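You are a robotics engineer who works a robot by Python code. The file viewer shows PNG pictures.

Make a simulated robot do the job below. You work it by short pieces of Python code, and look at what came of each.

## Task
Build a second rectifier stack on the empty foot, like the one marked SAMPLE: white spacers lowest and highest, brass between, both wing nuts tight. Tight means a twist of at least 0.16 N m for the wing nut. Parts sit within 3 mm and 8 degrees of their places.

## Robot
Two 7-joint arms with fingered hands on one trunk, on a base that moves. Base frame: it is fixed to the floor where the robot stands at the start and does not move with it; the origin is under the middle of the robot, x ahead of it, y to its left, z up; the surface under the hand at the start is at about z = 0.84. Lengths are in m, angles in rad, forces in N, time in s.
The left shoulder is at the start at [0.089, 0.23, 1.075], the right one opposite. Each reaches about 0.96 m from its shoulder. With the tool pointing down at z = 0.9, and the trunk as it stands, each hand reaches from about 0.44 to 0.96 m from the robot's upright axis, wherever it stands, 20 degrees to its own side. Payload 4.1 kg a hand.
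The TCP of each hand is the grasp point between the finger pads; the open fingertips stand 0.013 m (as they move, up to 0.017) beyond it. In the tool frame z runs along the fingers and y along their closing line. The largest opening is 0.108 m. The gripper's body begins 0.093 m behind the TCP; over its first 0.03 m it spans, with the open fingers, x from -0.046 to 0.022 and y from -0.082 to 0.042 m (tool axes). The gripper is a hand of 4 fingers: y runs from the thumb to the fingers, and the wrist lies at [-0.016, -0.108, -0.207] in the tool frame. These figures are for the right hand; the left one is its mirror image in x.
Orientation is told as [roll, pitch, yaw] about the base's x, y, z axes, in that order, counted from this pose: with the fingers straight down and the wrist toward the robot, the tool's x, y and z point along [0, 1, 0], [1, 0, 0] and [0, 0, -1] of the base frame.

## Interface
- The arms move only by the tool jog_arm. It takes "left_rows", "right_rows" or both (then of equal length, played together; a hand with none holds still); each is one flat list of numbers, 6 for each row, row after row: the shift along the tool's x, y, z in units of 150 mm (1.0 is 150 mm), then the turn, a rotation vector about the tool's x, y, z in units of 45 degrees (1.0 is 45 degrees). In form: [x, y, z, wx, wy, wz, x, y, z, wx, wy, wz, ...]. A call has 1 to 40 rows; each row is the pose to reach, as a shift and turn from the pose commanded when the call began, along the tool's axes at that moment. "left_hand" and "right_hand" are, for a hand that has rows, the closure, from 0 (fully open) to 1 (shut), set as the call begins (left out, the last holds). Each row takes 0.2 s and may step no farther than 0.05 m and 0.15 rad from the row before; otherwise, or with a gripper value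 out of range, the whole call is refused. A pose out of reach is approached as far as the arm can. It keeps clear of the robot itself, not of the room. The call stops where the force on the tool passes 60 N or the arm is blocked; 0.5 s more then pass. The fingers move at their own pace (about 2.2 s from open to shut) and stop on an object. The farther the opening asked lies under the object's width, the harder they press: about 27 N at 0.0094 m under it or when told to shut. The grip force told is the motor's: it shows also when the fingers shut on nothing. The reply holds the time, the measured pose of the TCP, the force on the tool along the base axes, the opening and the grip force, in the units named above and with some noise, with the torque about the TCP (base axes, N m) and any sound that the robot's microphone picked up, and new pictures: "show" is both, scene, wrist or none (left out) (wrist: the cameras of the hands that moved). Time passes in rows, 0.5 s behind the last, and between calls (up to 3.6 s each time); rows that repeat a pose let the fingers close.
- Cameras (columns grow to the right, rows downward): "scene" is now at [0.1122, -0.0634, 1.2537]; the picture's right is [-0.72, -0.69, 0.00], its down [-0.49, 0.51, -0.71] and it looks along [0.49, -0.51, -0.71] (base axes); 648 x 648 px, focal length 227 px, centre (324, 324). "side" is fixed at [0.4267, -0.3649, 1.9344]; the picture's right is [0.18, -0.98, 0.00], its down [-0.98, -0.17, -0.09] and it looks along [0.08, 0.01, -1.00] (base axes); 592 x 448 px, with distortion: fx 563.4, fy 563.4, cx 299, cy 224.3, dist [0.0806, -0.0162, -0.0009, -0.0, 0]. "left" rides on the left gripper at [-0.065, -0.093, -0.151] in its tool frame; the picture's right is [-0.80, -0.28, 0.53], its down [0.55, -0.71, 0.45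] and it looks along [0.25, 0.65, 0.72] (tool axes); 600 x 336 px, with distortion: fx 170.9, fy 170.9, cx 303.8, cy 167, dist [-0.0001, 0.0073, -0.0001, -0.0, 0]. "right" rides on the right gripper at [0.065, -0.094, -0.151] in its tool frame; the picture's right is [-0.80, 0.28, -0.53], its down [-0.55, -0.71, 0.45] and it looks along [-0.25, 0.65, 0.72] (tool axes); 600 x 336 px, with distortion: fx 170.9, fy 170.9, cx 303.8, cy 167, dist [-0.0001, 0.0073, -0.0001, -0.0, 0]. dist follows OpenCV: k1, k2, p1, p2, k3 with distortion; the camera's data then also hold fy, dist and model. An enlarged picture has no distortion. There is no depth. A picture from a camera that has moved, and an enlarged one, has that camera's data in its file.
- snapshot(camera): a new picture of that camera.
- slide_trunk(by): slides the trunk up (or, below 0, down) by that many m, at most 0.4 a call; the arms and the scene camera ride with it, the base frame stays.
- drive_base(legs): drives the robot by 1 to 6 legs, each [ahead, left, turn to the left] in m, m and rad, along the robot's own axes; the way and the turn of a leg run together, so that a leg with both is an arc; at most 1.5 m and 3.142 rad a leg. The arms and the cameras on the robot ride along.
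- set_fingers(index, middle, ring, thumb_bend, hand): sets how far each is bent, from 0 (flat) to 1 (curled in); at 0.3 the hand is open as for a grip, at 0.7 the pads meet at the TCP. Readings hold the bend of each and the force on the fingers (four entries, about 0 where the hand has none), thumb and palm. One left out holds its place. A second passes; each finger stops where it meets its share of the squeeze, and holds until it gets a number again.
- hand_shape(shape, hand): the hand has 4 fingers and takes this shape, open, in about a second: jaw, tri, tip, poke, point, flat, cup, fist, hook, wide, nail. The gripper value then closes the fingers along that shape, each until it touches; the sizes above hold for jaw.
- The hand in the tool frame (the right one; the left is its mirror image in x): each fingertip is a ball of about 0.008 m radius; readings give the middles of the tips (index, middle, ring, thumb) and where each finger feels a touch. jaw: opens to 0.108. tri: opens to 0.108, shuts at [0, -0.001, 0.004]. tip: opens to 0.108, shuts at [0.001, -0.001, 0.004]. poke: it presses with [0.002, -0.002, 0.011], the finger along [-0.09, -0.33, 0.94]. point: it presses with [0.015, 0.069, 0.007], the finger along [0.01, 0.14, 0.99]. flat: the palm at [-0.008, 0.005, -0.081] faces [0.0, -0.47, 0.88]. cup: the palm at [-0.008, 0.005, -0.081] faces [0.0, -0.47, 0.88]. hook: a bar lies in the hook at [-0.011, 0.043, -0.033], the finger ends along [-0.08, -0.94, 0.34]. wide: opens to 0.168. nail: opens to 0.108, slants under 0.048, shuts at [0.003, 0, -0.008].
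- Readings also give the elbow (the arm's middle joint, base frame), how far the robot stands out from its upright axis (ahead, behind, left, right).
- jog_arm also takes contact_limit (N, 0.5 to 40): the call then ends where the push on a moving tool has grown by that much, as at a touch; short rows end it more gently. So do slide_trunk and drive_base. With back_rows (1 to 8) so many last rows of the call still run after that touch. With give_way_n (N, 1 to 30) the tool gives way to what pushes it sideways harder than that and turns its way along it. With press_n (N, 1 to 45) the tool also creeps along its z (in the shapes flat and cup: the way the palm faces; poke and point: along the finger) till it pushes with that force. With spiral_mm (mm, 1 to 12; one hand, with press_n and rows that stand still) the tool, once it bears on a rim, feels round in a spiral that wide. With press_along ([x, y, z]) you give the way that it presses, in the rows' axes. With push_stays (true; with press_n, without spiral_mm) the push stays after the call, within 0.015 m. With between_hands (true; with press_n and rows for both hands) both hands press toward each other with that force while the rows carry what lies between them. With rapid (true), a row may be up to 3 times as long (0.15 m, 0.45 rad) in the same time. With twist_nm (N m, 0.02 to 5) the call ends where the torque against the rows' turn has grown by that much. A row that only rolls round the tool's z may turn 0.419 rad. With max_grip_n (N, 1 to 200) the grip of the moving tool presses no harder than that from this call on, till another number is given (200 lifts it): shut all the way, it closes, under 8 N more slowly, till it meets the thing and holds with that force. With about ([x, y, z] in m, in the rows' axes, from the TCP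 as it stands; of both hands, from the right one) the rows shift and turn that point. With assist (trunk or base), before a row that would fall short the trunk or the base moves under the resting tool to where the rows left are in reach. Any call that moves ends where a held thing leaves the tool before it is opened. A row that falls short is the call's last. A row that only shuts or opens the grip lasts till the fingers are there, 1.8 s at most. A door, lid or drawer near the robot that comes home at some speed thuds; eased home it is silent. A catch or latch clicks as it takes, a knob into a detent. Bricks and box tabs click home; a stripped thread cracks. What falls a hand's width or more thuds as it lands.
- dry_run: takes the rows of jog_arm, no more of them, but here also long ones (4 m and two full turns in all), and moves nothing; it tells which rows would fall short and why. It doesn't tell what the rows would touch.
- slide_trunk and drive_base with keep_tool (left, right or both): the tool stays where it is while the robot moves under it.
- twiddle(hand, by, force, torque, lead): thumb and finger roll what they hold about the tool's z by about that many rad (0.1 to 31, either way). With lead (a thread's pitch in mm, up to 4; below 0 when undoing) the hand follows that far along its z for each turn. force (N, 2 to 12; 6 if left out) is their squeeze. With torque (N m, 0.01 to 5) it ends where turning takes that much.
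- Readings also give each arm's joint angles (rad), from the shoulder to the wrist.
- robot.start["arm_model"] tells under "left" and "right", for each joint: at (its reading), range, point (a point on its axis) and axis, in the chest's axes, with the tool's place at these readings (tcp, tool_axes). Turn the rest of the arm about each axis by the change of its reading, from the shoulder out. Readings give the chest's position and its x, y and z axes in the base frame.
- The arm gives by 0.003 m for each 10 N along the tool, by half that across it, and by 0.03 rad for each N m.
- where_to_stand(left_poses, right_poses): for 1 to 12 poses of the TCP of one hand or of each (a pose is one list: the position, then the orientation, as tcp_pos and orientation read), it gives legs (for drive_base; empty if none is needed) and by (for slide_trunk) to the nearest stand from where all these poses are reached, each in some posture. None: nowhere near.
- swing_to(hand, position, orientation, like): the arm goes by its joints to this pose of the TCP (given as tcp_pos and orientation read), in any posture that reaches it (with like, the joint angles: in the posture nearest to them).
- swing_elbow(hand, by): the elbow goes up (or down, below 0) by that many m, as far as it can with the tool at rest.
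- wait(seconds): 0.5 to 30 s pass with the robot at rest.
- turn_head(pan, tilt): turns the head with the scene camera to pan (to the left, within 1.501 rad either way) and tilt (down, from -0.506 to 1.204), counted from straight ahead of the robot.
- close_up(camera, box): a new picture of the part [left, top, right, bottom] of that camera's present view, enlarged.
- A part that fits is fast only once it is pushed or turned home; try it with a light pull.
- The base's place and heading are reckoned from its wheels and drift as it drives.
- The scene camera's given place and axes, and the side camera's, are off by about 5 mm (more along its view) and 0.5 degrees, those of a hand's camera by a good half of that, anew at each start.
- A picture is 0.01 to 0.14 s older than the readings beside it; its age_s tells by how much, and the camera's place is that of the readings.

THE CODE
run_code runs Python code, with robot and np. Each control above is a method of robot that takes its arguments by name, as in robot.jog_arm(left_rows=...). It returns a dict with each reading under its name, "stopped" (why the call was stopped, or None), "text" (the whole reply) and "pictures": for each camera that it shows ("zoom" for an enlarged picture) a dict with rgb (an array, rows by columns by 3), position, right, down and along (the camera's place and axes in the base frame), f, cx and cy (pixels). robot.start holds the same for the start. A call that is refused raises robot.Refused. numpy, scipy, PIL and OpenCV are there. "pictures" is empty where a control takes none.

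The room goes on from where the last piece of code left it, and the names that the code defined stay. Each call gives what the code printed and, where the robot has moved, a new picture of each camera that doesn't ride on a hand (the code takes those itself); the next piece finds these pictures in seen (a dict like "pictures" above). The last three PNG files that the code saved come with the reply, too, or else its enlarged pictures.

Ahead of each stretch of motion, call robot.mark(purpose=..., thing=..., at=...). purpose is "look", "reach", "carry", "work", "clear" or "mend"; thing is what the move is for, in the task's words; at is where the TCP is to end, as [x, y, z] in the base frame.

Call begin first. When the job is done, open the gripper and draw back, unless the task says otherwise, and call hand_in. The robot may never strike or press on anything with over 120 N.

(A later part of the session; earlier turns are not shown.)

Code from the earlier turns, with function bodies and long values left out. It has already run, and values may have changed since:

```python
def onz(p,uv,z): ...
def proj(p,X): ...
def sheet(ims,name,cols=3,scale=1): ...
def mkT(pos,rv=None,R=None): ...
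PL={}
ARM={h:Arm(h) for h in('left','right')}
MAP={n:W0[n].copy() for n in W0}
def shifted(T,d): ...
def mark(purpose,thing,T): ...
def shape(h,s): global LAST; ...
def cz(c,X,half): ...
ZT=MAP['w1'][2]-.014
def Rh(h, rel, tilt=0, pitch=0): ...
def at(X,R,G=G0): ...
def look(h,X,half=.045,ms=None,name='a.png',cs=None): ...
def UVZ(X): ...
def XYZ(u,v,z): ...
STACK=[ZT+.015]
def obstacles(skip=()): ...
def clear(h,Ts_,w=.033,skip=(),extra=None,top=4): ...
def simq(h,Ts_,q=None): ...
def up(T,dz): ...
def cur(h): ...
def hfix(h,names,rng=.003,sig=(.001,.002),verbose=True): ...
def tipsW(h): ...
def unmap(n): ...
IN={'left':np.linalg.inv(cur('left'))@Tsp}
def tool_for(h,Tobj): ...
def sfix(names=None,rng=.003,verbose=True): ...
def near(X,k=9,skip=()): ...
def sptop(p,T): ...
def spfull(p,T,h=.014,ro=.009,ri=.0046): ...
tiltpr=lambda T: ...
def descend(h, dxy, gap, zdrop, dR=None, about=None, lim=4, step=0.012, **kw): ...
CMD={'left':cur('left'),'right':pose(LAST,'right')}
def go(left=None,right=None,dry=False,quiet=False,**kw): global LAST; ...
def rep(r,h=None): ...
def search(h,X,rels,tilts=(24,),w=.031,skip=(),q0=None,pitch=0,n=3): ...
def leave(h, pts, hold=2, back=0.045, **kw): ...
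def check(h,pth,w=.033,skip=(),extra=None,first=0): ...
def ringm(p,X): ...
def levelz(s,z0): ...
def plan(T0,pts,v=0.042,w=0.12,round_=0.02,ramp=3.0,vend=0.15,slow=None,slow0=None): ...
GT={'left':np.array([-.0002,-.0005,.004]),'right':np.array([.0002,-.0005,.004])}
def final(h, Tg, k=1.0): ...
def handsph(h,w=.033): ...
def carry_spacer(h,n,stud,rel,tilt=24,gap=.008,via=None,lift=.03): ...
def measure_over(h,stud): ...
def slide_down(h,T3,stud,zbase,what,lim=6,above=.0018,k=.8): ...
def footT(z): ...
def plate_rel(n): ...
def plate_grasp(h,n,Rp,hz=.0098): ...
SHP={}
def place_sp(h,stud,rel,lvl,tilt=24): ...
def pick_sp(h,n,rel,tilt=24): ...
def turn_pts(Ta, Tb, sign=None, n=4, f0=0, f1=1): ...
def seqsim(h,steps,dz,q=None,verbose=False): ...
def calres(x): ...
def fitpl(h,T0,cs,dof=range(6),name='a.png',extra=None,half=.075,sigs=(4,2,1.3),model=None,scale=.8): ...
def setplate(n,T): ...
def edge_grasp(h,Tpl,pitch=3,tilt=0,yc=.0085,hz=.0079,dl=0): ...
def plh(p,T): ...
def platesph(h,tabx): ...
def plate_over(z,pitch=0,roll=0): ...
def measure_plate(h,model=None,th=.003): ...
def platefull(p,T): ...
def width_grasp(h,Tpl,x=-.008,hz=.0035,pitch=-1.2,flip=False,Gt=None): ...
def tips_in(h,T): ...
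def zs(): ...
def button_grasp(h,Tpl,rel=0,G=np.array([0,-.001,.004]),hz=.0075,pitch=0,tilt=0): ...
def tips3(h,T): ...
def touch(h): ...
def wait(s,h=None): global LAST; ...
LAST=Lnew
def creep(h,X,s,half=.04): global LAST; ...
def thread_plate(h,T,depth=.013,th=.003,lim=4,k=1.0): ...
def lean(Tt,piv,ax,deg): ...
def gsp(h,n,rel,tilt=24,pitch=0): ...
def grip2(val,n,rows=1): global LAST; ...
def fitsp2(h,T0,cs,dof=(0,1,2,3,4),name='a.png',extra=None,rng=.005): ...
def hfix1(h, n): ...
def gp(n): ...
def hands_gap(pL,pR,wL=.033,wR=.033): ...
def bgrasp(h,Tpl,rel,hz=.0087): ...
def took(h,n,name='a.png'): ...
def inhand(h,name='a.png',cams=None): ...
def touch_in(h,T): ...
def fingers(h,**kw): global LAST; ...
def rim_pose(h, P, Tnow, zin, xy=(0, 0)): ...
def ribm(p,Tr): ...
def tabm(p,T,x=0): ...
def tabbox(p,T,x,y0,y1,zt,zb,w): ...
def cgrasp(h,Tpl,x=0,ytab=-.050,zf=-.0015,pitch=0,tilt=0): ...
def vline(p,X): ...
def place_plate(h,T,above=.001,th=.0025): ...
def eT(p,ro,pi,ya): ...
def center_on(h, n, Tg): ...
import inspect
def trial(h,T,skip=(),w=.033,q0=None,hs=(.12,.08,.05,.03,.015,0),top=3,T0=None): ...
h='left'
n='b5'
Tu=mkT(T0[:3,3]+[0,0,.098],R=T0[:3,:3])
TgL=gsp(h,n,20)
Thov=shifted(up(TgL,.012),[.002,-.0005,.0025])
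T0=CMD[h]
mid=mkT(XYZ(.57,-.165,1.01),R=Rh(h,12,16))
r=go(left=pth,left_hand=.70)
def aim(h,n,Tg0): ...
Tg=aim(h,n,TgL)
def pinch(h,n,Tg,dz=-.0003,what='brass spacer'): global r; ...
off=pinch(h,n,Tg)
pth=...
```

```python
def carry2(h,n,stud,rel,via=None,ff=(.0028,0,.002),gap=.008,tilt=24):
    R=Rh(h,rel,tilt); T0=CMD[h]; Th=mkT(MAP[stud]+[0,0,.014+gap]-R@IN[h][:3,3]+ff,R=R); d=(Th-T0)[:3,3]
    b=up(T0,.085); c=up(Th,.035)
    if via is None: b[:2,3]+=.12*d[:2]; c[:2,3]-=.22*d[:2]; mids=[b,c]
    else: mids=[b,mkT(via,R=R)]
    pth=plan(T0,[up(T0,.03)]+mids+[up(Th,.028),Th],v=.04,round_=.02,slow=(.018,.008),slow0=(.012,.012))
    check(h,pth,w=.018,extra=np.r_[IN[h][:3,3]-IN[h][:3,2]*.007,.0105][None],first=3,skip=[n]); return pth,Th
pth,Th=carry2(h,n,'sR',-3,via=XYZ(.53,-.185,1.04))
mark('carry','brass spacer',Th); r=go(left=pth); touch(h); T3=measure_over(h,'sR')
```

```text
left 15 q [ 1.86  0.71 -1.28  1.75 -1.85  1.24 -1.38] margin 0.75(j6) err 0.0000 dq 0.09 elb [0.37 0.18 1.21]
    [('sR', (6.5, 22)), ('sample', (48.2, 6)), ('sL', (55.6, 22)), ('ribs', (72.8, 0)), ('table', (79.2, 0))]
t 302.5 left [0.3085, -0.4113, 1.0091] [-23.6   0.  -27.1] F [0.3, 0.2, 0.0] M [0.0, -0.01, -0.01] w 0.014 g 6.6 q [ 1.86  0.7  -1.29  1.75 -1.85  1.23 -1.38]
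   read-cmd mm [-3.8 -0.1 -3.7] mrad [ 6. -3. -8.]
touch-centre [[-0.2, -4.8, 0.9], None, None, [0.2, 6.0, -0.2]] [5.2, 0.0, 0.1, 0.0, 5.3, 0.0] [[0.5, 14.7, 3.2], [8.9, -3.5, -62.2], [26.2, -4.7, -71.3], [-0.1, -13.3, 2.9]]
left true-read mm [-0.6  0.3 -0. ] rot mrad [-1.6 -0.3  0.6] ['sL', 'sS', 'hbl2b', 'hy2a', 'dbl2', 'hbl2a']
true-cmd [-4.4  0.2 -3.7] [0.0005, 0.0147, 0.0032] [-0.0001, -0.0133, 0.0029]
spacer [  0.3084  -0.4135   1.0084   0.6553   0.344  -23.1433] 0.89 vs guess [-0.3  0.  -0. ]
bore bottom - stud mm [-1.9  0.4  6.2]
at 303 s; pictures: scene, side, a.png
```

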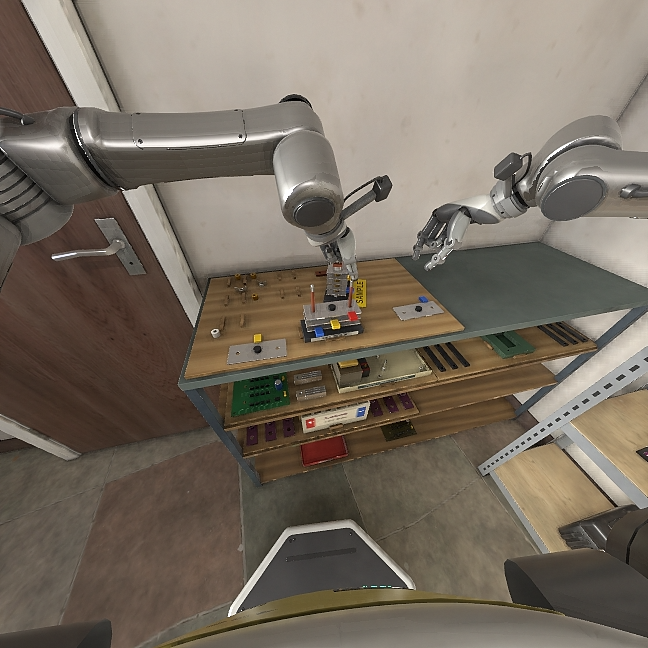

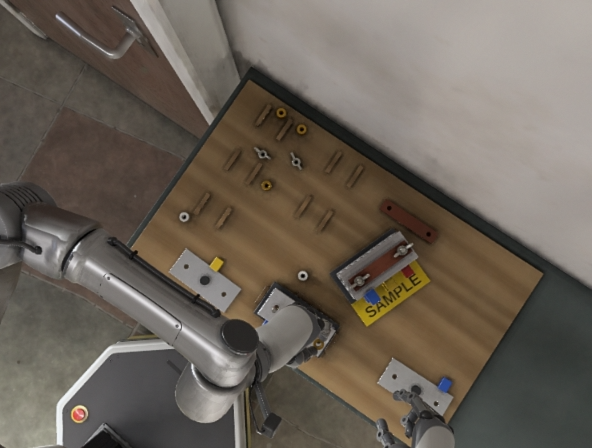

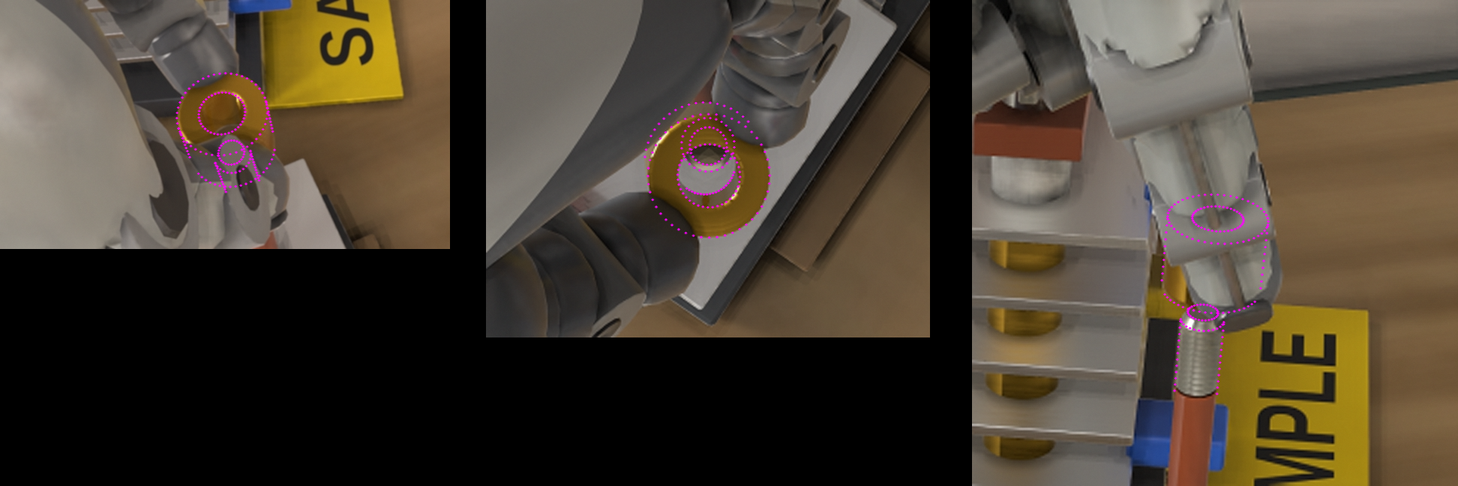

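```python
r,pth=slide_down(h,T3,'sR',STACK[-1],'brass spacer',above=.005,k=.8); print(r['stopped'],np.round(pth[-1][:3,3],4)); touch(h)
look(h,MAP['sR']-[0,0,.06],.05)
n='b4'; TgL=gsp(h,n,-10); Thov=shifted(up(TgL,.012),[.002,-.0005,.0025]); T0=CMD[h]; Ta=shifted(T0,-T0[:3,2]*.03)
pth=leave(h,[up(Ta,.065),mkT(XYZ(.52,-.15,1.03),R=Rh(h,-6,24)),up(Thov,.08),Thov],back=.03,v=.04,slow0=(.015,.015),slow=(.012,.012)); check(h,pth,w=.033,skip=[n],first=2)
```

```text
t 306.4 left [0.3108, -0.4106, 0.9345] [-23.6   0.  -27.1] F [-0.5, 0.9, 0.3] M [0.01, 0.0, 0.0] w 0.0135 g 6.7 q [ 1.76  0.67 -1.35  1.81 -2.    1.19 -1.28]
   read-cmd mm [-3.   0.9 -3.4] mrad [ 6. -3. -8.]
None [ 0.3138 -0.4115  0.9379]
touch-centre [[1.0, -5.2, 0.3], None, None, [1.1, 7.0, -0.4]] [5.2, 0.0, 0.0, 0.1, 5.4, 0.0] [[-1.5, 14.2, 4.0], [8.9, -3.5, -62.2], [26.2, -4.7, -71.3], [-0.4, -14.1, 3.3]]
left 18 q [ 1.37  1.08 -1.27  1.47 -1.62  0.78 -2.32] margin 0.66(j7) err 0.0000 dq 0.14 elb [0.33 0.36 1.08]
    [('sR', (11.0, 0)), ('stack', (12.6, 0)), ('table', (17.5, 30)), ('sL', (19.4, 2)), ('n1', (20.6, 30))]
at 306 s; pictures: scene, side, a.png
```

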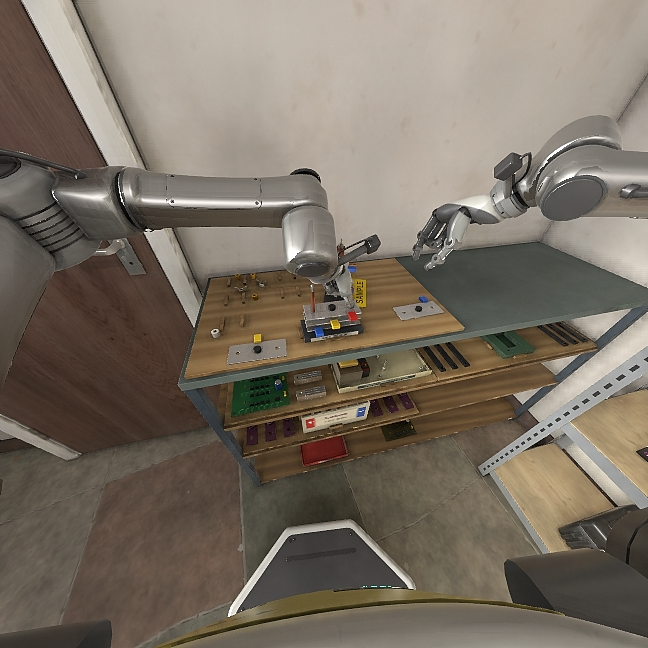

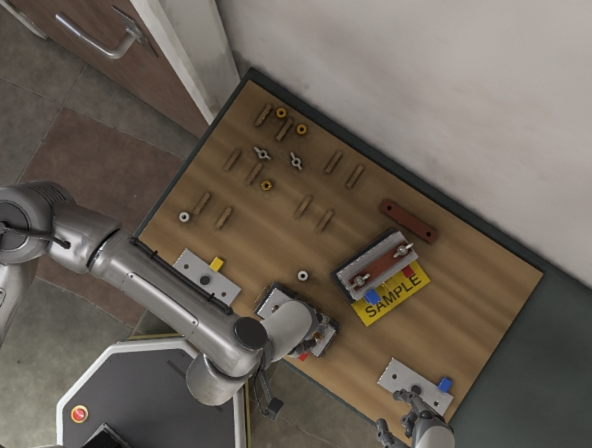

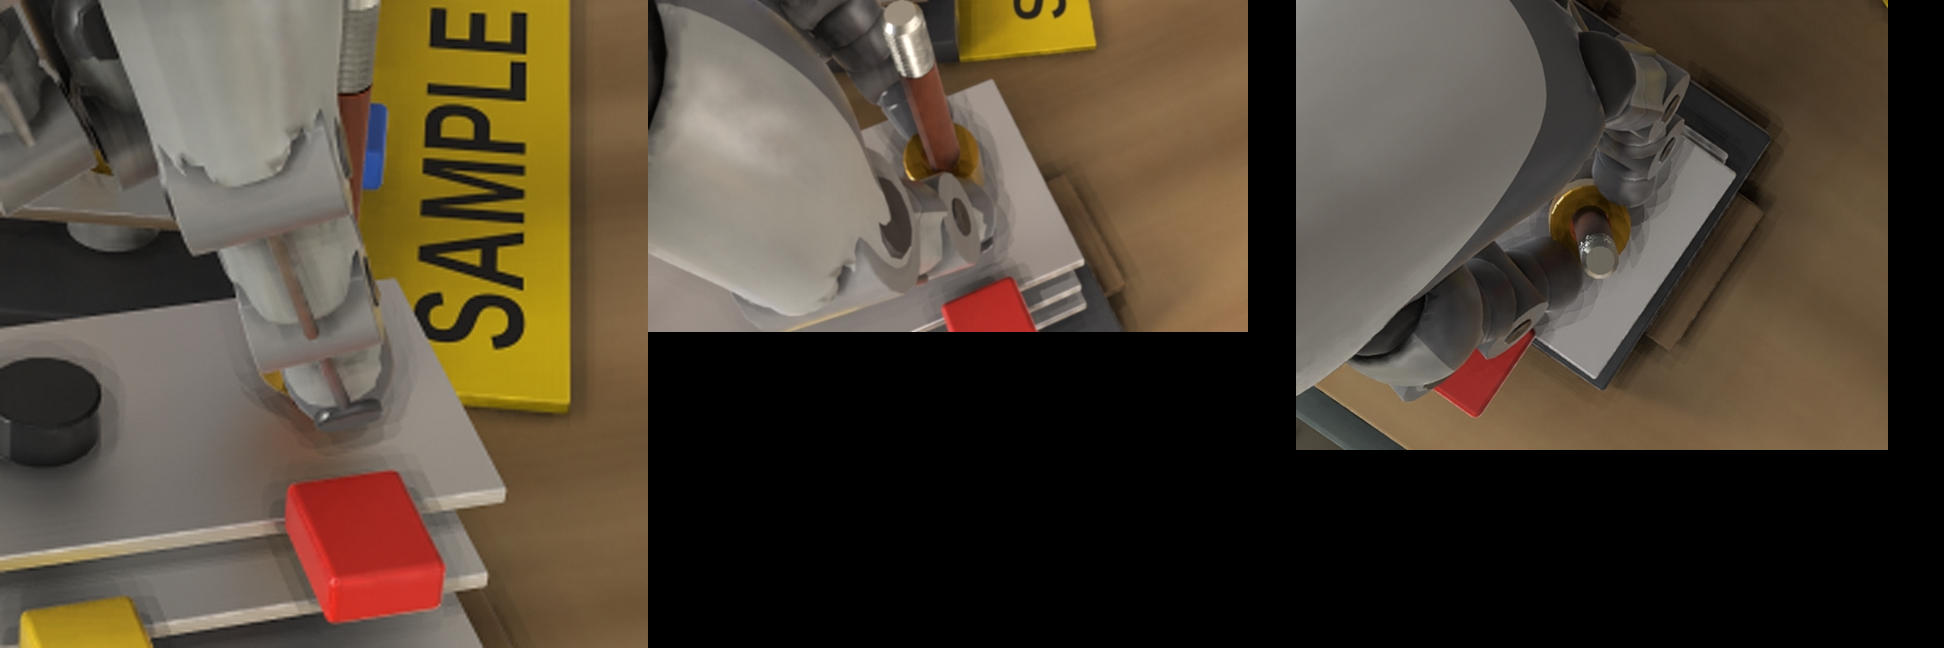

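```python
k=7; mark('clear','brass spacer',pth[k-1])
mark('reach','brass spacer',Thov); r=go(left=pth,left_hand=.70)
sfix(); Tg=aim(h,n,TgL); sheet([levelz('sR',STACK[-1]+.014)],'b.png',1)
```

```text
t 311.4 left [0.5718, -0.2687, 0.8768] [-23.8   0.2 -33.7] F [-0.9, -0.9, -0.6] M [-0.01, 0.01, 0.02] w 0.0323 g 0.1 q [ 1.36  1.07 -1.26  1.46 -1.63  0.78 -2.33]
   read-cmd mm [-0.5 -0.3 -3. ] mrad [ 5.  2. -2.]
scene [-1.3 -1.4 -1.2  0.1  0.4 -0.9] 6
left true-read mm [-1.3 -0.3  1. ] rot mrad [0.3 1.3 0.8] ['b4', 'w3']
spacer [ 0.5698 -0.2685  0.864   0.      0.      0.    ] 1.43 vs guess [0.9 0.6 0. ]
left true-read mm [-0.9 -0.6  0. ]
true-cmd hfix [-1.8 -0.6 -1.9] one [-1.4 -0.9 -3. ] move [ -0.6   1.4 -12.6] ball z there [11.2 11.2] [0.0001, 0.0235, 0.0044] [0.0025, -0.0234, 0.0036]
sR spacer top off mm [0.4 0.7 0.5] 1.35
at 311 s; pictures: scene, side, c.png, b.png
```

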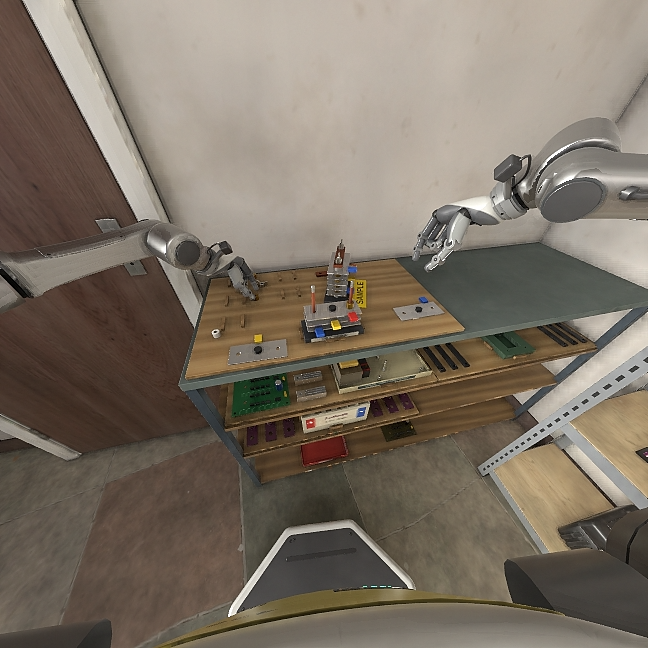

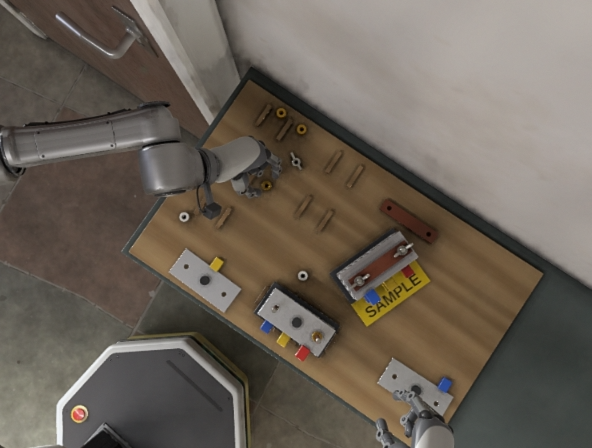

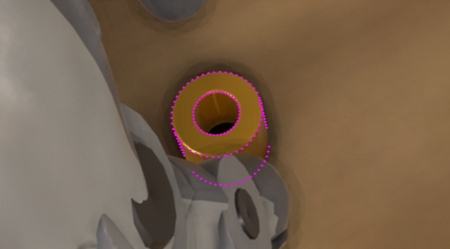

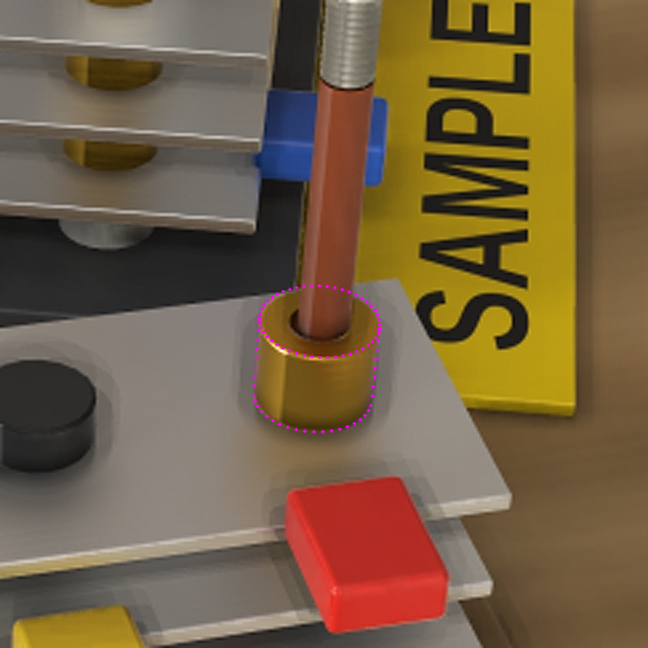

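```python
off=pinch(h,n,Tg,dz=0.0)
if abs(off[0])<.002 and LAST['left_finger forces'][0]>3:
    unmap(n); pth,Th=carry2(h,n,'sL',-10,ff=(.003,0,.002))
    mark('carry','brass spacer',Th); r=go(left=pth); touch(h); T3=measure_over(h,'sL')
```

```text
t 313.0 left [0.5695, -0.2669, 0.8651] [-23.8   0.3 -33.6] F [-0.5, 0.2, -0.8] M [0.02, 0.03, 0.02] w 0.0323 g 0.2 q [ 1.34  1.07 -1.26  1.48 -1.64  0.77 -2.32]
   read-cmd mm [-2.2  0.  -2.1] mrad [ 6.  3. -0.]
None [0.0, 0.1, 0.0, 0.0, 0.0, 0.0]
t 315.3 left [0.5699, -0.2669, 0.8651] [-23.8   0.2 -33.6] F [0.9, -0.4, -0.2] M [0.01, -0.02, 0.04] w 0.0135 g 6.8 q [ 1.34  1.07 -1.26  1.47 -1.64  0.77 -2.32]
   read-cmd mm [-1.8  0.  -2.1] mrad [ 5.  2. -0.]
touch-centre [[0.4, -5.4, -0.1], None, None, [0.5, 6.2, -0.2]] [6.0, 0.0, 0.1, 0.1, 6.2, 0.0] [[-1.1, 13.2, 4.2], [9.0, -3.4, -61.2], [26.8, -6.3, -69.7], [-0.2, -15.1, 3.0]]
spacer [ 0.5685 -0.2682  0.8639  0.      0.      0.    ] 1.19 vs guess [ 0.5 -0.1  0. ]
[  -0.0012   -0.0005    0.0019 -159.9166   13.1126   58.7476] off pinch line [ 0.2  0.5 -0.1] balls under top [2.2 1.4]
left 15 q [ 1.75  0.96 -1.24  1.89 -1.77  1.13 -1.61] margin 0.62(j4) err 0.0000 dq 0.11 elb [0.35 0.29 1.19]
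    [('sL', (6.5, 22)), ('table', (69.7, 0)), ('ribs', (73.0, 0)), ('n1', (78.1, 0)), ('sR', (78.4, 22))]
t 319.6 left [0.3468, -0.3286, 1.0114] [-23.7   0.1 -34. ] F [-0.4, 0.0, -1.1] M [0.02, 0.02, 0.0] w 0.0144 g 6.5 q [ 1.76  0.96 -1.26  1.9  -1.76  1.12 -1.62]
   read-cmd mm [-4.   1.4 -2. ] mrad [ 6. -2. -7.]
touch-centre [[-0.2, -5.0, 0.0], None, None, [0.0, 5.9, -0.1]] [5.8, 0.0, 0.0, 0.1, 5.7, 0.1] [[-1.1, 13.2, 4.2], [8.9, -2.0, -64.4], [27.4, -4.1, -71.4], [-0.2, -15.1, 3.0]]
left true-read mm [ 0.4 -0.9 -0.8] rot mrad [-0.1  1.3  0.7] ['sR', 'sS', 'hy2a', 'dy2', 'w1', 'hbl2b', 'dbl2', 'hbl2a']
true-cmd [-3.5  0.5 -2.8] [-0.0011, 0.0132, 0.0042] [-0.0002, -0.0151, 0.003]
spacer [ 0.3459 -0.3309  1.0095  0.6776  0.5743 -0.4765] 1.03 vs guess [ 0.1 -0.1  0.1]
bore bottom - stud mm [-0.6  0.6  7.3]
at 320 s; pictures: scene, side, a.png
```

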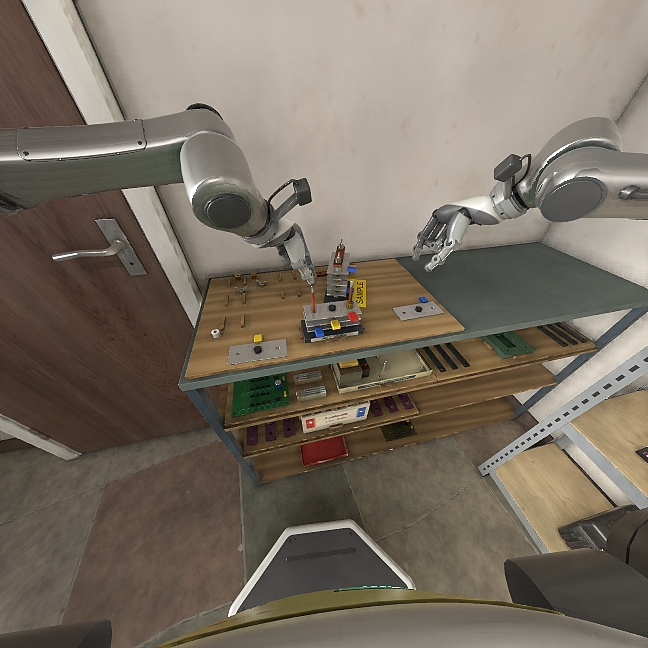

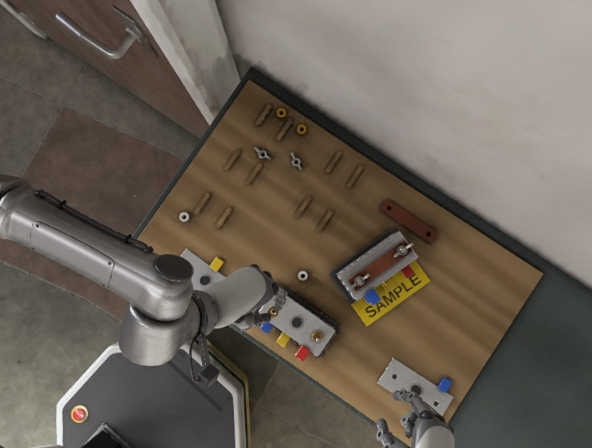

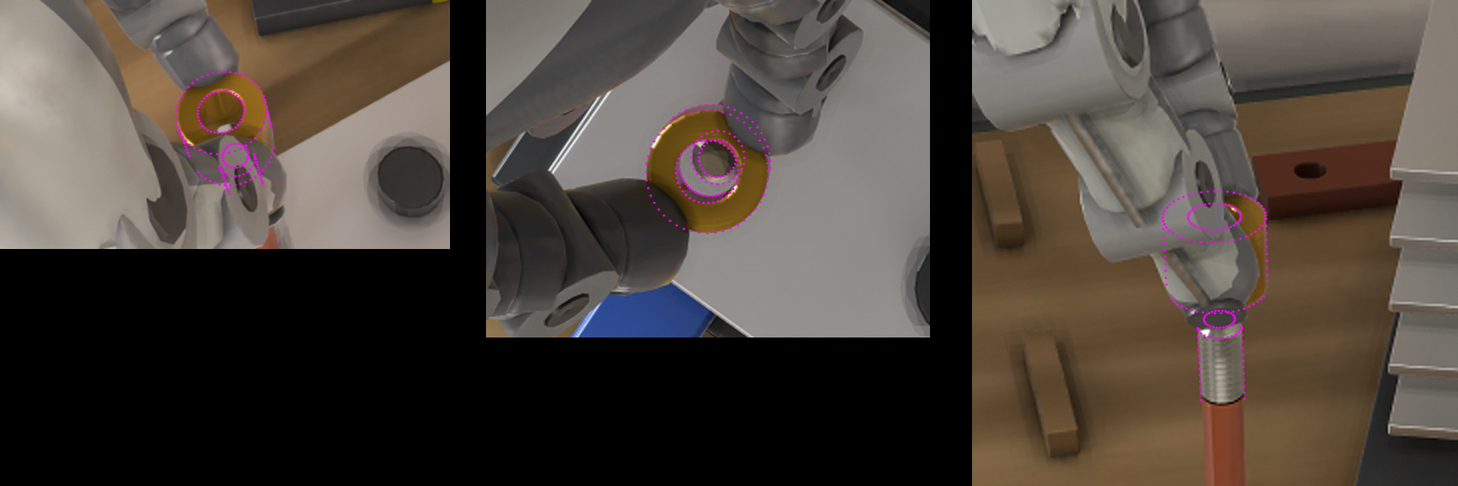

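```python
r,pth=slide_down(h,T3,'sL',STACK[-1],'brass spacer',above=.003,k=.8); print(r['stopped'],np.round(pth[-1][:3,3],4)); touch(h)
sfix()
Ty=fitpl(h,PL['y2'],['scene','side'],model=platefull,name='b.png',scale=1,dof=(0,1,5),sigs=(3,1.3)); print(UVZ(Ty[:3,3]))
pa=cz('scene',XYZ(.40,.11,.85),.07); pb=cz('side',XYZ(.40,.11,.85),.07); sheet([pa,pb],'a.png',2)
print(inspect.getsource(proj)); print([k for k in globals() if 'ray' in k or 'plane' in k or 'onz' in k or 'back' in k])
```

```text
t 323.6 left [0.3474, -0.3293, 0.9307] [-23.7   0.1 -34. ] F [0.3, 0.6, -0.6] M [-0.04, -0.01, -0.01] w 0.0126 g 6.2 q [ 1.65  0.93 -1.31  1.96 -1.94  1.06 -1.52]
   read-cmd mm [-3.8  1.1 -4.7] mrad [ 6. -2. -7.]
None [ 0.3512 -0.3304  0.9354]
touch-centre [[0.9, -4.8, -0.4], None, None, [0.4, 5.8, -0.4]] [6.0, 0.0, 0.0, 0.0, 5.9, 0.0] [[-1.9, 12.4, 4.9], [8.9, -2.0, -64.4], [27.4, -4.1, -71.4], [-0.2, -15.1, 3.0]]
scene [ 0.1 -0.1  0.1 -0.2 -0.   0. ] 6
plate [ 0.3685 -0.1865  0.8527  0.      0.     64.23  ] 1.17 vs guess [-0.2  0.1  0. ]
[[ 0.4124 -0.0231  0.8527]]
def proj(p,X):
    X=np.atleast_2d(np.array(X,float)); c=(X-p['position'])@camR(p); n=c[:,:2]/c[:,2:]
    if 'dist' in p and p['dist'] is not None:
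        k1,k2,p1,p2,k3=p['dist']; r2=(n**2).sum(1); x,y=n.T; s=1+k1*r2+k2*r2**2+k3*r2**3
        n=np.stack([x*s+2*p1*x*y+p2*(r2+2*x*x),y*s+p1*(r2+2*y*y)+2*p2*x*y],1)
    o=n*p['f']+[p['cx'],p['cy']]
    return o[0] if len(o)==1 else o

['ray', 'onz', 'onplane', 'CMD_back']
at 324 s; pictures: scene, side, b.png, a.png
```

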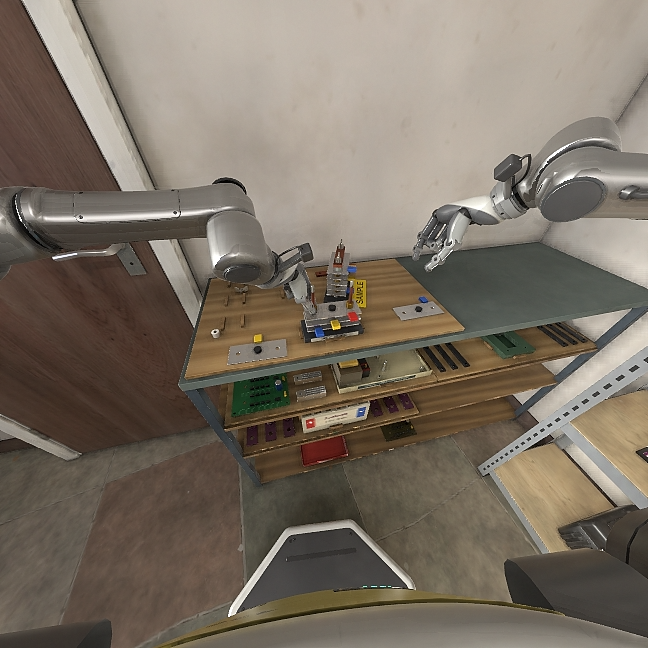

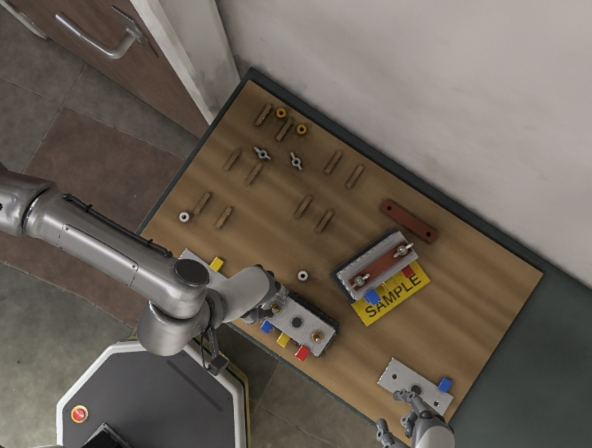

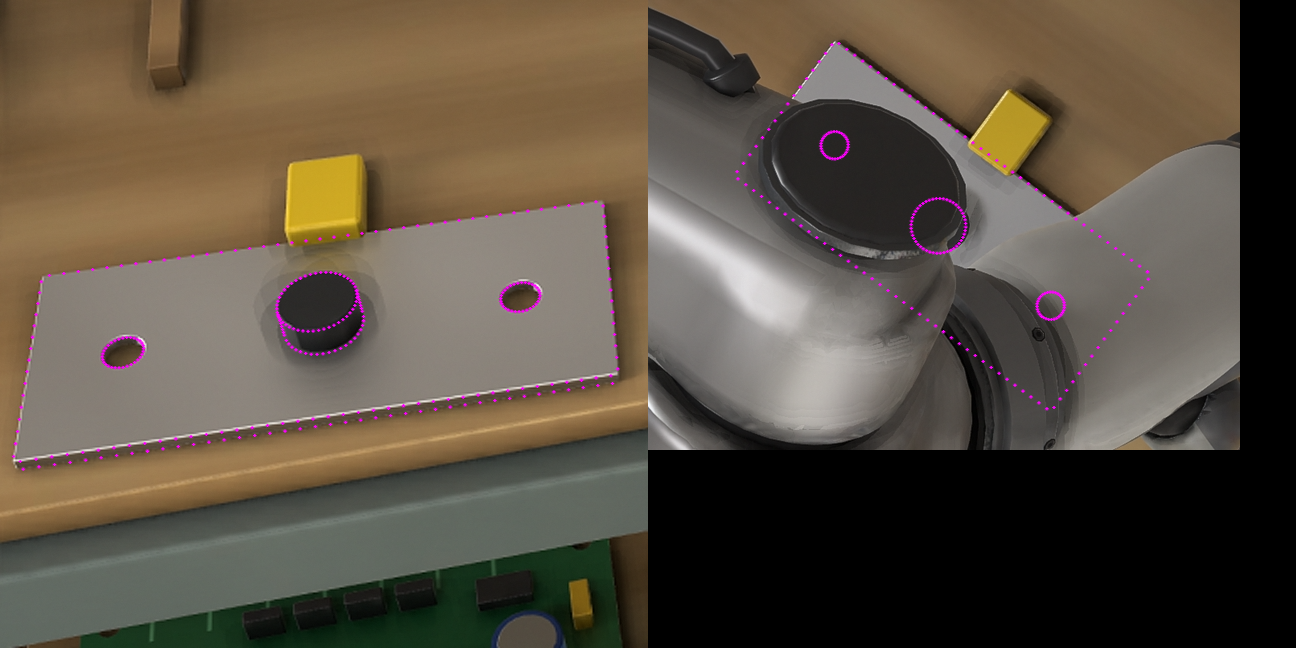

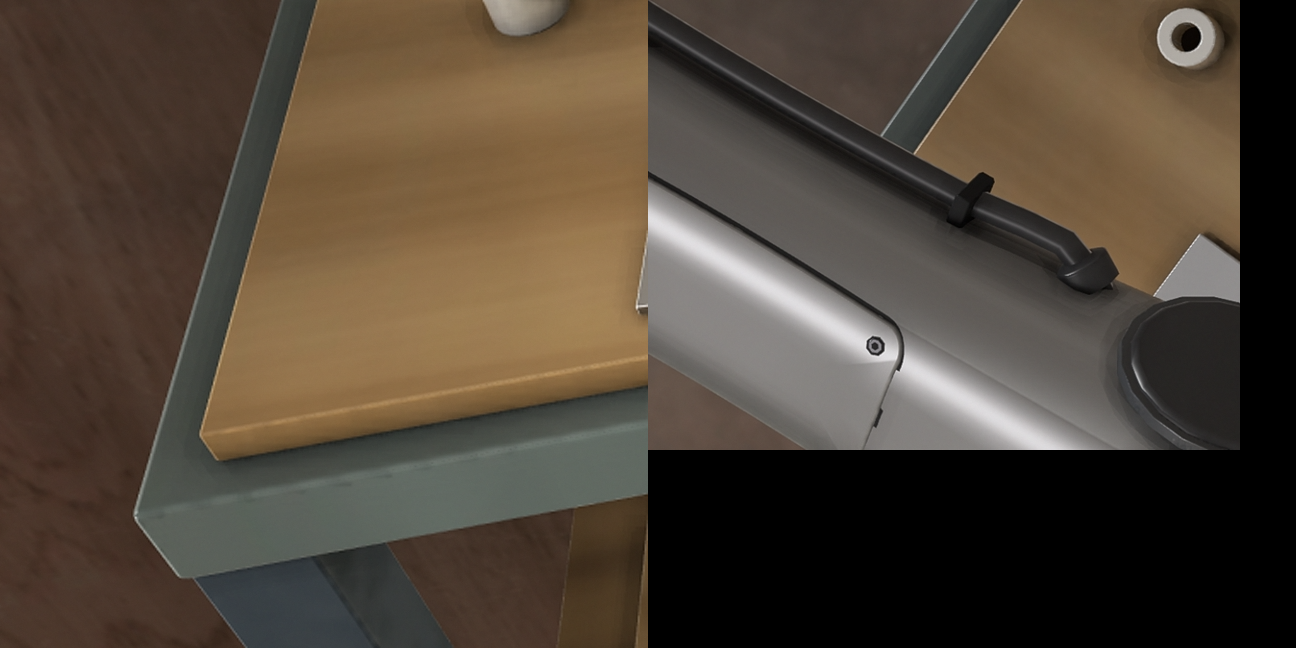

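```python
setplate('y2',Ty)
for nm,uv,z in(('corner',(201,434),ZT),('left edge',(316,1),ZT),('front edge',(647,356),ZT),('corner bottom',(219,460),ZT-.010),('shelf corner',(136,515),ZT-.01),('shelf left',(282,1),ZT-.01)):
    print(nm,np.round(UVZ(onz(pa,uv,z))[0],4))
for uv in((915-648,152),(1017-648,1)): print('side left edge',np.round(UVZ(onz(pb,uv,ZT))[0],4))
print('side shelf',np.round(UVZ(onz(pb,(881-648,135),ZT-.01))[0],4))
pc=cz('scene',XYZ(.40,-.53,.85),.08); pd=cz('side',XYZ(.42,-.53,.85),.08); sheet([pc,pd],'a.png',2)
for hh in('left','right'): print(hh,np.round(ARM[hh].rng,2).tolist())
tab=(Ty@np.r_[0,-.04,0,1])[:3]; print('tab',UVZ(tab))
for hh in('left','right'):
  for X,rels in((np.r_[tab[:2],ZT+.009],(60,75,88,100)),(XYZ(.38,.09,ZT+.009),(-45,-30,-15,0)),(XYZ(.395,.12,ZT+.002),(45,62))):
    for rel in rels:
        T=at(X,Rh(hh,rel,0),GT[hh]); print(hh,np.round(UVZ(X)[0,:2],2),rel,*trial(hh,T,['y2'],top=2)[1:])
```

```text
corner [0.3757 0.1297 0.8499]
left edge [0.5065 0.1301 0.8499]
front edge [0.3756 0.0411 0.8499]
corner bottom [0.3763 0.1301 0.8399]
shelf corner [0.3658 0.1439 0.8399]
shelf left [0.5201 0.1442 0.8399]
side left edge [0.4137 0.13   0.8499]
side left edge [0.4699 0.1308 0.8499]
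side shelf [0.411  0.1445 0.8399]
left [[-1.15, 2.97], [-0.4, 2.57], [-2.57, 2.57], [0.03, 2.51], [-2.86, 2.86], [-2.01, 2.01], [-3.0, 3.0]]
right [[-1.15, 2.97], [-0.4, 2.57], [-2.57, 2.57], [0.03, 2.51], [-2.86, 2.86], [-2.01, 2.01], [-3.0, 3.0]]
tab [[ 0.4523 -0.0246  0.8527]]
left [ 0.45 -0.02] 60 q [ 1.75  0.73 -1.56  1.78 -1.7   1.85 -0.63] margin 0.04(j6) err 0.0000 dq 0.12 elb [0.38 0.21 1.17] [('sL', (21.8, 5)), ('ribs', (33.8, 5))]
left [ 0.45 -0.02] 75 q [ 1.77  0.69 -1.62  1.68 -1.57  1.88 -0.44] margin 0.00(j6) err 0.0000 dq 0.11 elb [0.38 0.19 1.17] [('sL', (39.8, 5)), ('ribs', (41.9, 5))]
left [ 0.45 -0.02] 88 q [ 1.81  0.67 -1.7   1.59 -1.43  1.86 -0.29] margin 0.00(j6) err 0.0000 dq 0.11 elb [0.38 0.18 1.18] [('sL', (37.4, 5)), ('ribs', (49.4, 5))]
left [ 0.45 -0.02] 100 q [ 1.83  0.65 -1.77  1.51 -1.3   1.85 -0.16] margin 0.00(j6) err 0.0000 dq 0.12 elb [0.38 0.17 1.18] [('sL', (35.1, 5)), ('ribs', (55.6, 5))]
left [0.38 0.09] -45 q [ 1.41  1.59 -1.39  2.27 -1.69  0.76 -2.7 ] margin 0.17(j7) err 0.0000 dq 0.26 elb [0.19 0.48 1.15] [('w1', (63.5, 5)), ('ribs', (91.7, 5))]
left [0.38 0.09] -30 q [ 1.49  1.55 -1.41  2.35 -1.9   0.92 -2.23] margin 0.16(j4) err 0.0000 dq 0.18 elb [0.21 0.47 1.16] [('w1', (62.0, 5)), ('ribs', (89.5, 5))]
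left [0.38 0.09] -15 q [ 1.55  1.48 -1.43  2.41 -2.01  1.13 -1.85] margin 0.11(j4) err 0.0000 dq 0.13 elb [0.23 0.45 1.17] [('w1', (57.8, 5)), ('ribs', (86.4, 5))]
left [0.38 0.09] 0 q [ 1.62  1.38 -1.46  2.43 -2.04  1.35 -1.52] margin 0.09(j4) err 0.0000 dq 0.12 elb [0.26 0.42 1.17] [('w1', (57.2, 5)), ('ribs', (86.7, 5))]
left [0.39 0.12] 45 q [ 1.67  1.19 -1.56  2.27 -1.88  1.75 -0.83] margin 0.17(j6) err 0.0000 dq 0.11 elb [0.31 0.37 1.17] [('w1', (78.3, 5)), ('ribs', (109.2, 5))]
left [0.39 0.12] 62 q [ 1.68  1.12 -1.58  2.17 -1.76  1.84 -0.59] margin 0.06(j6) err 0.0000 dq 0.12 elb [0.33 0.35 1.17] [('w1', (89.3, 5)), ('ribs', (119.9, 5))]
right [ 0.45 -0.02] 60 q [ 1.75  0.66 -1.63  2.02  1.23 -0.66  0.78] margin 0.24(j4) err 0.0000 dq 0.14 elb [ 0.31 -0.44  1.16] [('ribs', (33.5, 5)), ('sL', (44.0, 5))]
right [ 0.45 -0.02] 75 q [ 1.73  0.66 -1.57  1.95  1.57 -0.64  0.25] margin 0.26(j4) err 0.0000 dq 0.13 elb [ 0.31 -0.44  1.15] [('sL', (35.6, 5)), ('ribs', (41.5, 5))]
right [ 0.45 -0.02] 88 q [ 1.67  0.63 -1.45  1.85  1.83 -0.75 -0.19] margin 0.27(j4) err 0.0000 dq 0.14 elb [ 0.31 -0.44  1.13] [('sL', (36.5, 5)), ('ribs', (44.9, 5))]
right [ 0.45 -0.02] 100 q [ 1.62  0.58 -1.36  1.74  1.99 -0.9  -0.51] margin 0.28(j4) err 0.0000 dq 0.14 elb [ 0.32 -0.43  1.11] [('sL', (43.9, 5)), ('ribs', (47.8, 5))]
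right [0.38 0.09] -45 q [ 2.17 -0.   -1.64  1.69  1.7  -1.57  2.69] margin 0.07(j4) err 0.0000 dq 0.25 elb [ 0.27 -0.15  1.22] [('w1', (67.4, 5)), ('ribs', (93.8, 5))]
right [0.38 0.09] -30 q [ 2.15  0.06 -1.66  1.82  1.53 -1.48  2.55] margin 0.07(j4) err 0.0000 dq 0.22 elb [ 0.28 -0.18  1.23] [('w1', (60.8, 5)), ('ribs', (88.4, 5))]
right [0.38 0.09] -15 q [ 2.12  0.13 -1.67  1.92  1.37 -1.39  2.4 ] margin 0.08(j4) err 0.0000 dq 0.20 elb [ 0.29 -0.2   1.23] [('w1', (57.4, 5)), ('ribs', (86.1, 5))]
right [0.38 0.09] 0 q [ 2.07  0.19 -1.68  2.    1.2  -1.29  2.22] margin 0.09(j4) err 0.0000 dq 0.17 elb [ 0.3  -0.23  1.22] [('w1', (57.5, 5)), ('ribs', (87.4, 5))]
right [0.39 0.12] 45 q [ 1.89  0.3  -1.66  1.94  0.99 -0.87  1.45] margin 0.14(j4) err 0.0000 dq 0.13 elb [ 0.33 -0.29  1.17] [('w1', (57.2, 5)), ('ribs', (87.1, 5))]
right [0.39 0.12] 62 q [ 1.85  0.33 -1.64  1.91  1.12 -0.7   1.06] margin 0.16(j4) err 0.0000 dq 0.14 elb [ 0.33 -0.31  1.16] [('w1', (64.2, 5)), ('ribs', (94.5, 5))]
at 324 s; pictures: a.png
```

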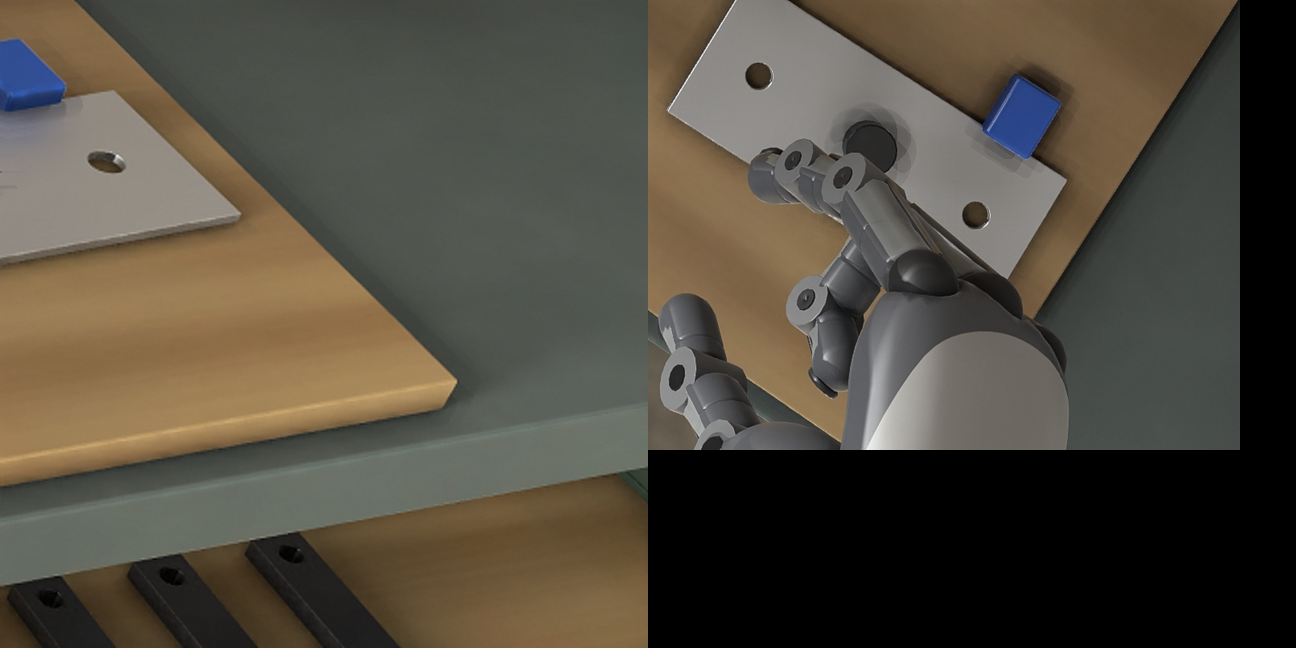

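```python
CL=np.array([.3757,.1300]); print(np.round(UVZ(onz(pc,(457,380),ZT))[0],4), np.round(UVZ(onz(pc,(78,1),ZT))[0],4))
h='left'; F0=footT(0); yaw0=np.arctan2(F0[1,0],F0[0,0])
def plT(u,v,rel,z=ZT+.0027): return mkT(XYZ(u,v,z),[0,0,yaw0+np.radians(rel)])
def prel(T): return (np.degrees(np.arctan2(T[1,0],T[0,0])-yaw0)+90)%360-90
def tabgrasp(h,Tpl,tabx,drel,y=-.0395,z=ZT+.0092): return at(np.r_[(Tpl@np.r_[tabx,y,0,1])[:2],z],Rh(h,prel(Tpl)+drel,0),GT[h])
print(GT, prel(Ty))
TgL=tabgrasp(h,Ty,0,-90); Thov=shifted(up(TgL,.014),[.002,-.0005,.0025]); T0=CMD[h]; Ta=shifted(T0,-T0[:3,2]*.045)
Tb=mkT(XYZ(.45,-.085,.985),R=Rh(h,5,18)); Tc=up(Thov,.04)
pth=leave(h,[Tb]+turn_pts(Tb,Tc,+1,3)+[Thov],v=.04,w=.14,slow0=(.015,.015),slow=(.012,.012)); check(h,pth,w=.033,first=2); print(go(left=pth,dry=True))
def dragpath(Tpl0,pts,Tin,v=.012,w=.085):
    P=plan(Tpl0,pts,v=v,w=w,round_=.02); return P,[p@Tin for p in P]
Tin=np.linalg.inv(Ty)@TgL; Tend=plT(.393,.116,63)
P,H=dragpath(Ty,[plT(.410,.035,115),plT(.402,.085,75),Tend],Tin)
def outline(T,tabx):
    L=[[x,y,-.001] for x in np.linspace(-.066,.066,23) for y in(-.028,.028)]+[[x,y,-.001] for x in(-.066,.066) for y in np.linspace(-.028,.028,9)]+[[tabx+a,-.05,0] for a in(-.009,0,.009)]
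    return np.array(L)@T[:3,:3].T+T[:3,3]
O=obstacles(['y2','table']); print(len(P),sorted([(round(min(f(outline(p,0)).min() for p in P)*1e3,1),k) for k,f in O.items()])[:4])
q=simq(h,pth)[0]; print(simq(h,H,q)[1]); print(clear(h,H,.018,['y2','table']))
print([np.round(UVZ(x[:3,3])[0,:2],3).tolist() for x in H[::3]])
```

```text
[ 0.375  -0.5485  0.8499] [ 0.54   -0.5495  0.8499]
{'left': array([-0.0002, -0.0005,  0.004 ]), 'right': array([ 0.0002, -0.0005,  0.004 ])} 177.86094360144205
left 21 q [ 1.75  0.68 -1.57  1.58 -1.48  1.97 -0.3 ] margin 0.00(j6) err 0.0000 dq 0.13 elb [0.38 0.19 1.16]
    [('sL', (9.6, 0)), ('stack', (11.1, 0)), ('y2', (15.1, 36)), ('table', (16.9, 36)), ('ribs', (51.2, 36))]
every row is in reach
left fingertips at the last pose, as now bent (base frame): [[0.412, -0.192, 0.873], [0.395, -0.201, 0.942], [0.378, -0.195, 0.949], [0.398, -0.216, 0.875]]
27 [(np.float64(10.8), 'w1'), (np.float64(32.7), 'ribs'), (np.float64(45.1), 'foot'), (np.float64(54.1), 'stack')]
q [ 1.71  1.51 -1.64  2.38 -1.96  0.91 -2.05] margin 0.06(j6) err 0.0000 dq 0.13 elb [0.22 0.45 1.19]
[('sL', (25.0, 6)), ('ribs', (43.7, 7)), ('w1', (55.0, 17)), ('stack', (67.8, 0))]
[[0.452, -0.024], [0.45, -0.021], [0.446, -0.017], [0.44, -0.011], [0.431, -0.004], [0.421, 0.007], [0.408, 0.023], [0.396, 0.042], [0.379, 0.073]]
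at 324 s; pictures: scene, side
```

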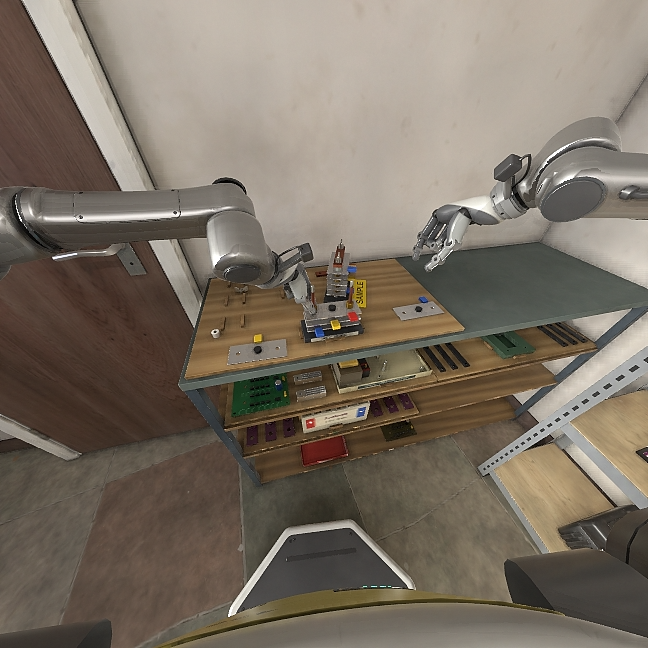

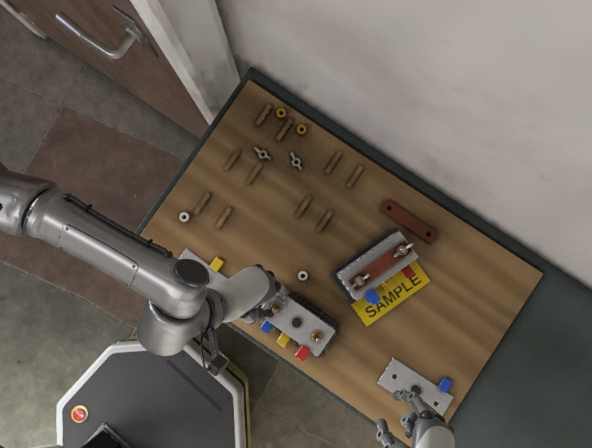

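```python
mark('reach','yellow plate',Thov); r=go(left=pth,left_hand=.70)
sfix(); hfix(h,near(cur(h)[:3,3],12),.003); print('true-cmd',np.round((cur(h)-CMD[h])[:3,3]*1e3,1))
T=fitpl(h,Ty,[h,'scene','side'],model=platefull,scale=1,sigs=(3,1.3),dof=(0,1,5))
print('tips in plate',np.round(tips3(h,T)*1e3,1).tolist()); sheet([levelz('sL',STACK[-1]+.014)],'b.png',1)
```

```text
t 329.3 left [0.4046, -0.2025, 0.8785] [ 0.  -0.2 64. ] F [0.4, -0.2, -0.3] M [0.02, -0.02, -0.02] w 0.0328 g 0.0 q [ 1.96  0.66 -1.88  1.59 -1.31  1.74 -0.35]
   read-cmd mm [-1.5  1.1 -1.1] mrad [ 4. -2. -4.]
scene [ 0.4  0.8  0.9 -0.  -0.2  0.2] 8
left true-read mm [ 1.2 -0.3  0.5] rot mrad [0.6 0.6 0.3] ['hy2a', 'w1']
true-cmd [-0.3  0.8 -0.6]
plate [ 0.3685 -0.1865  0.8527  0.      0.     64.1402] 0.99 vs guess [0. 0. 0.]
tips in plate [[25.6, -41.7, 21.1], [-2.2, -31.6, 77.9], [-23.2, -38.3, 23.0]]
sL spacer top off mm [0.3 0.4 0.7] 1.1
at 329 s; pictures: scene, side, a.png, b.png
```

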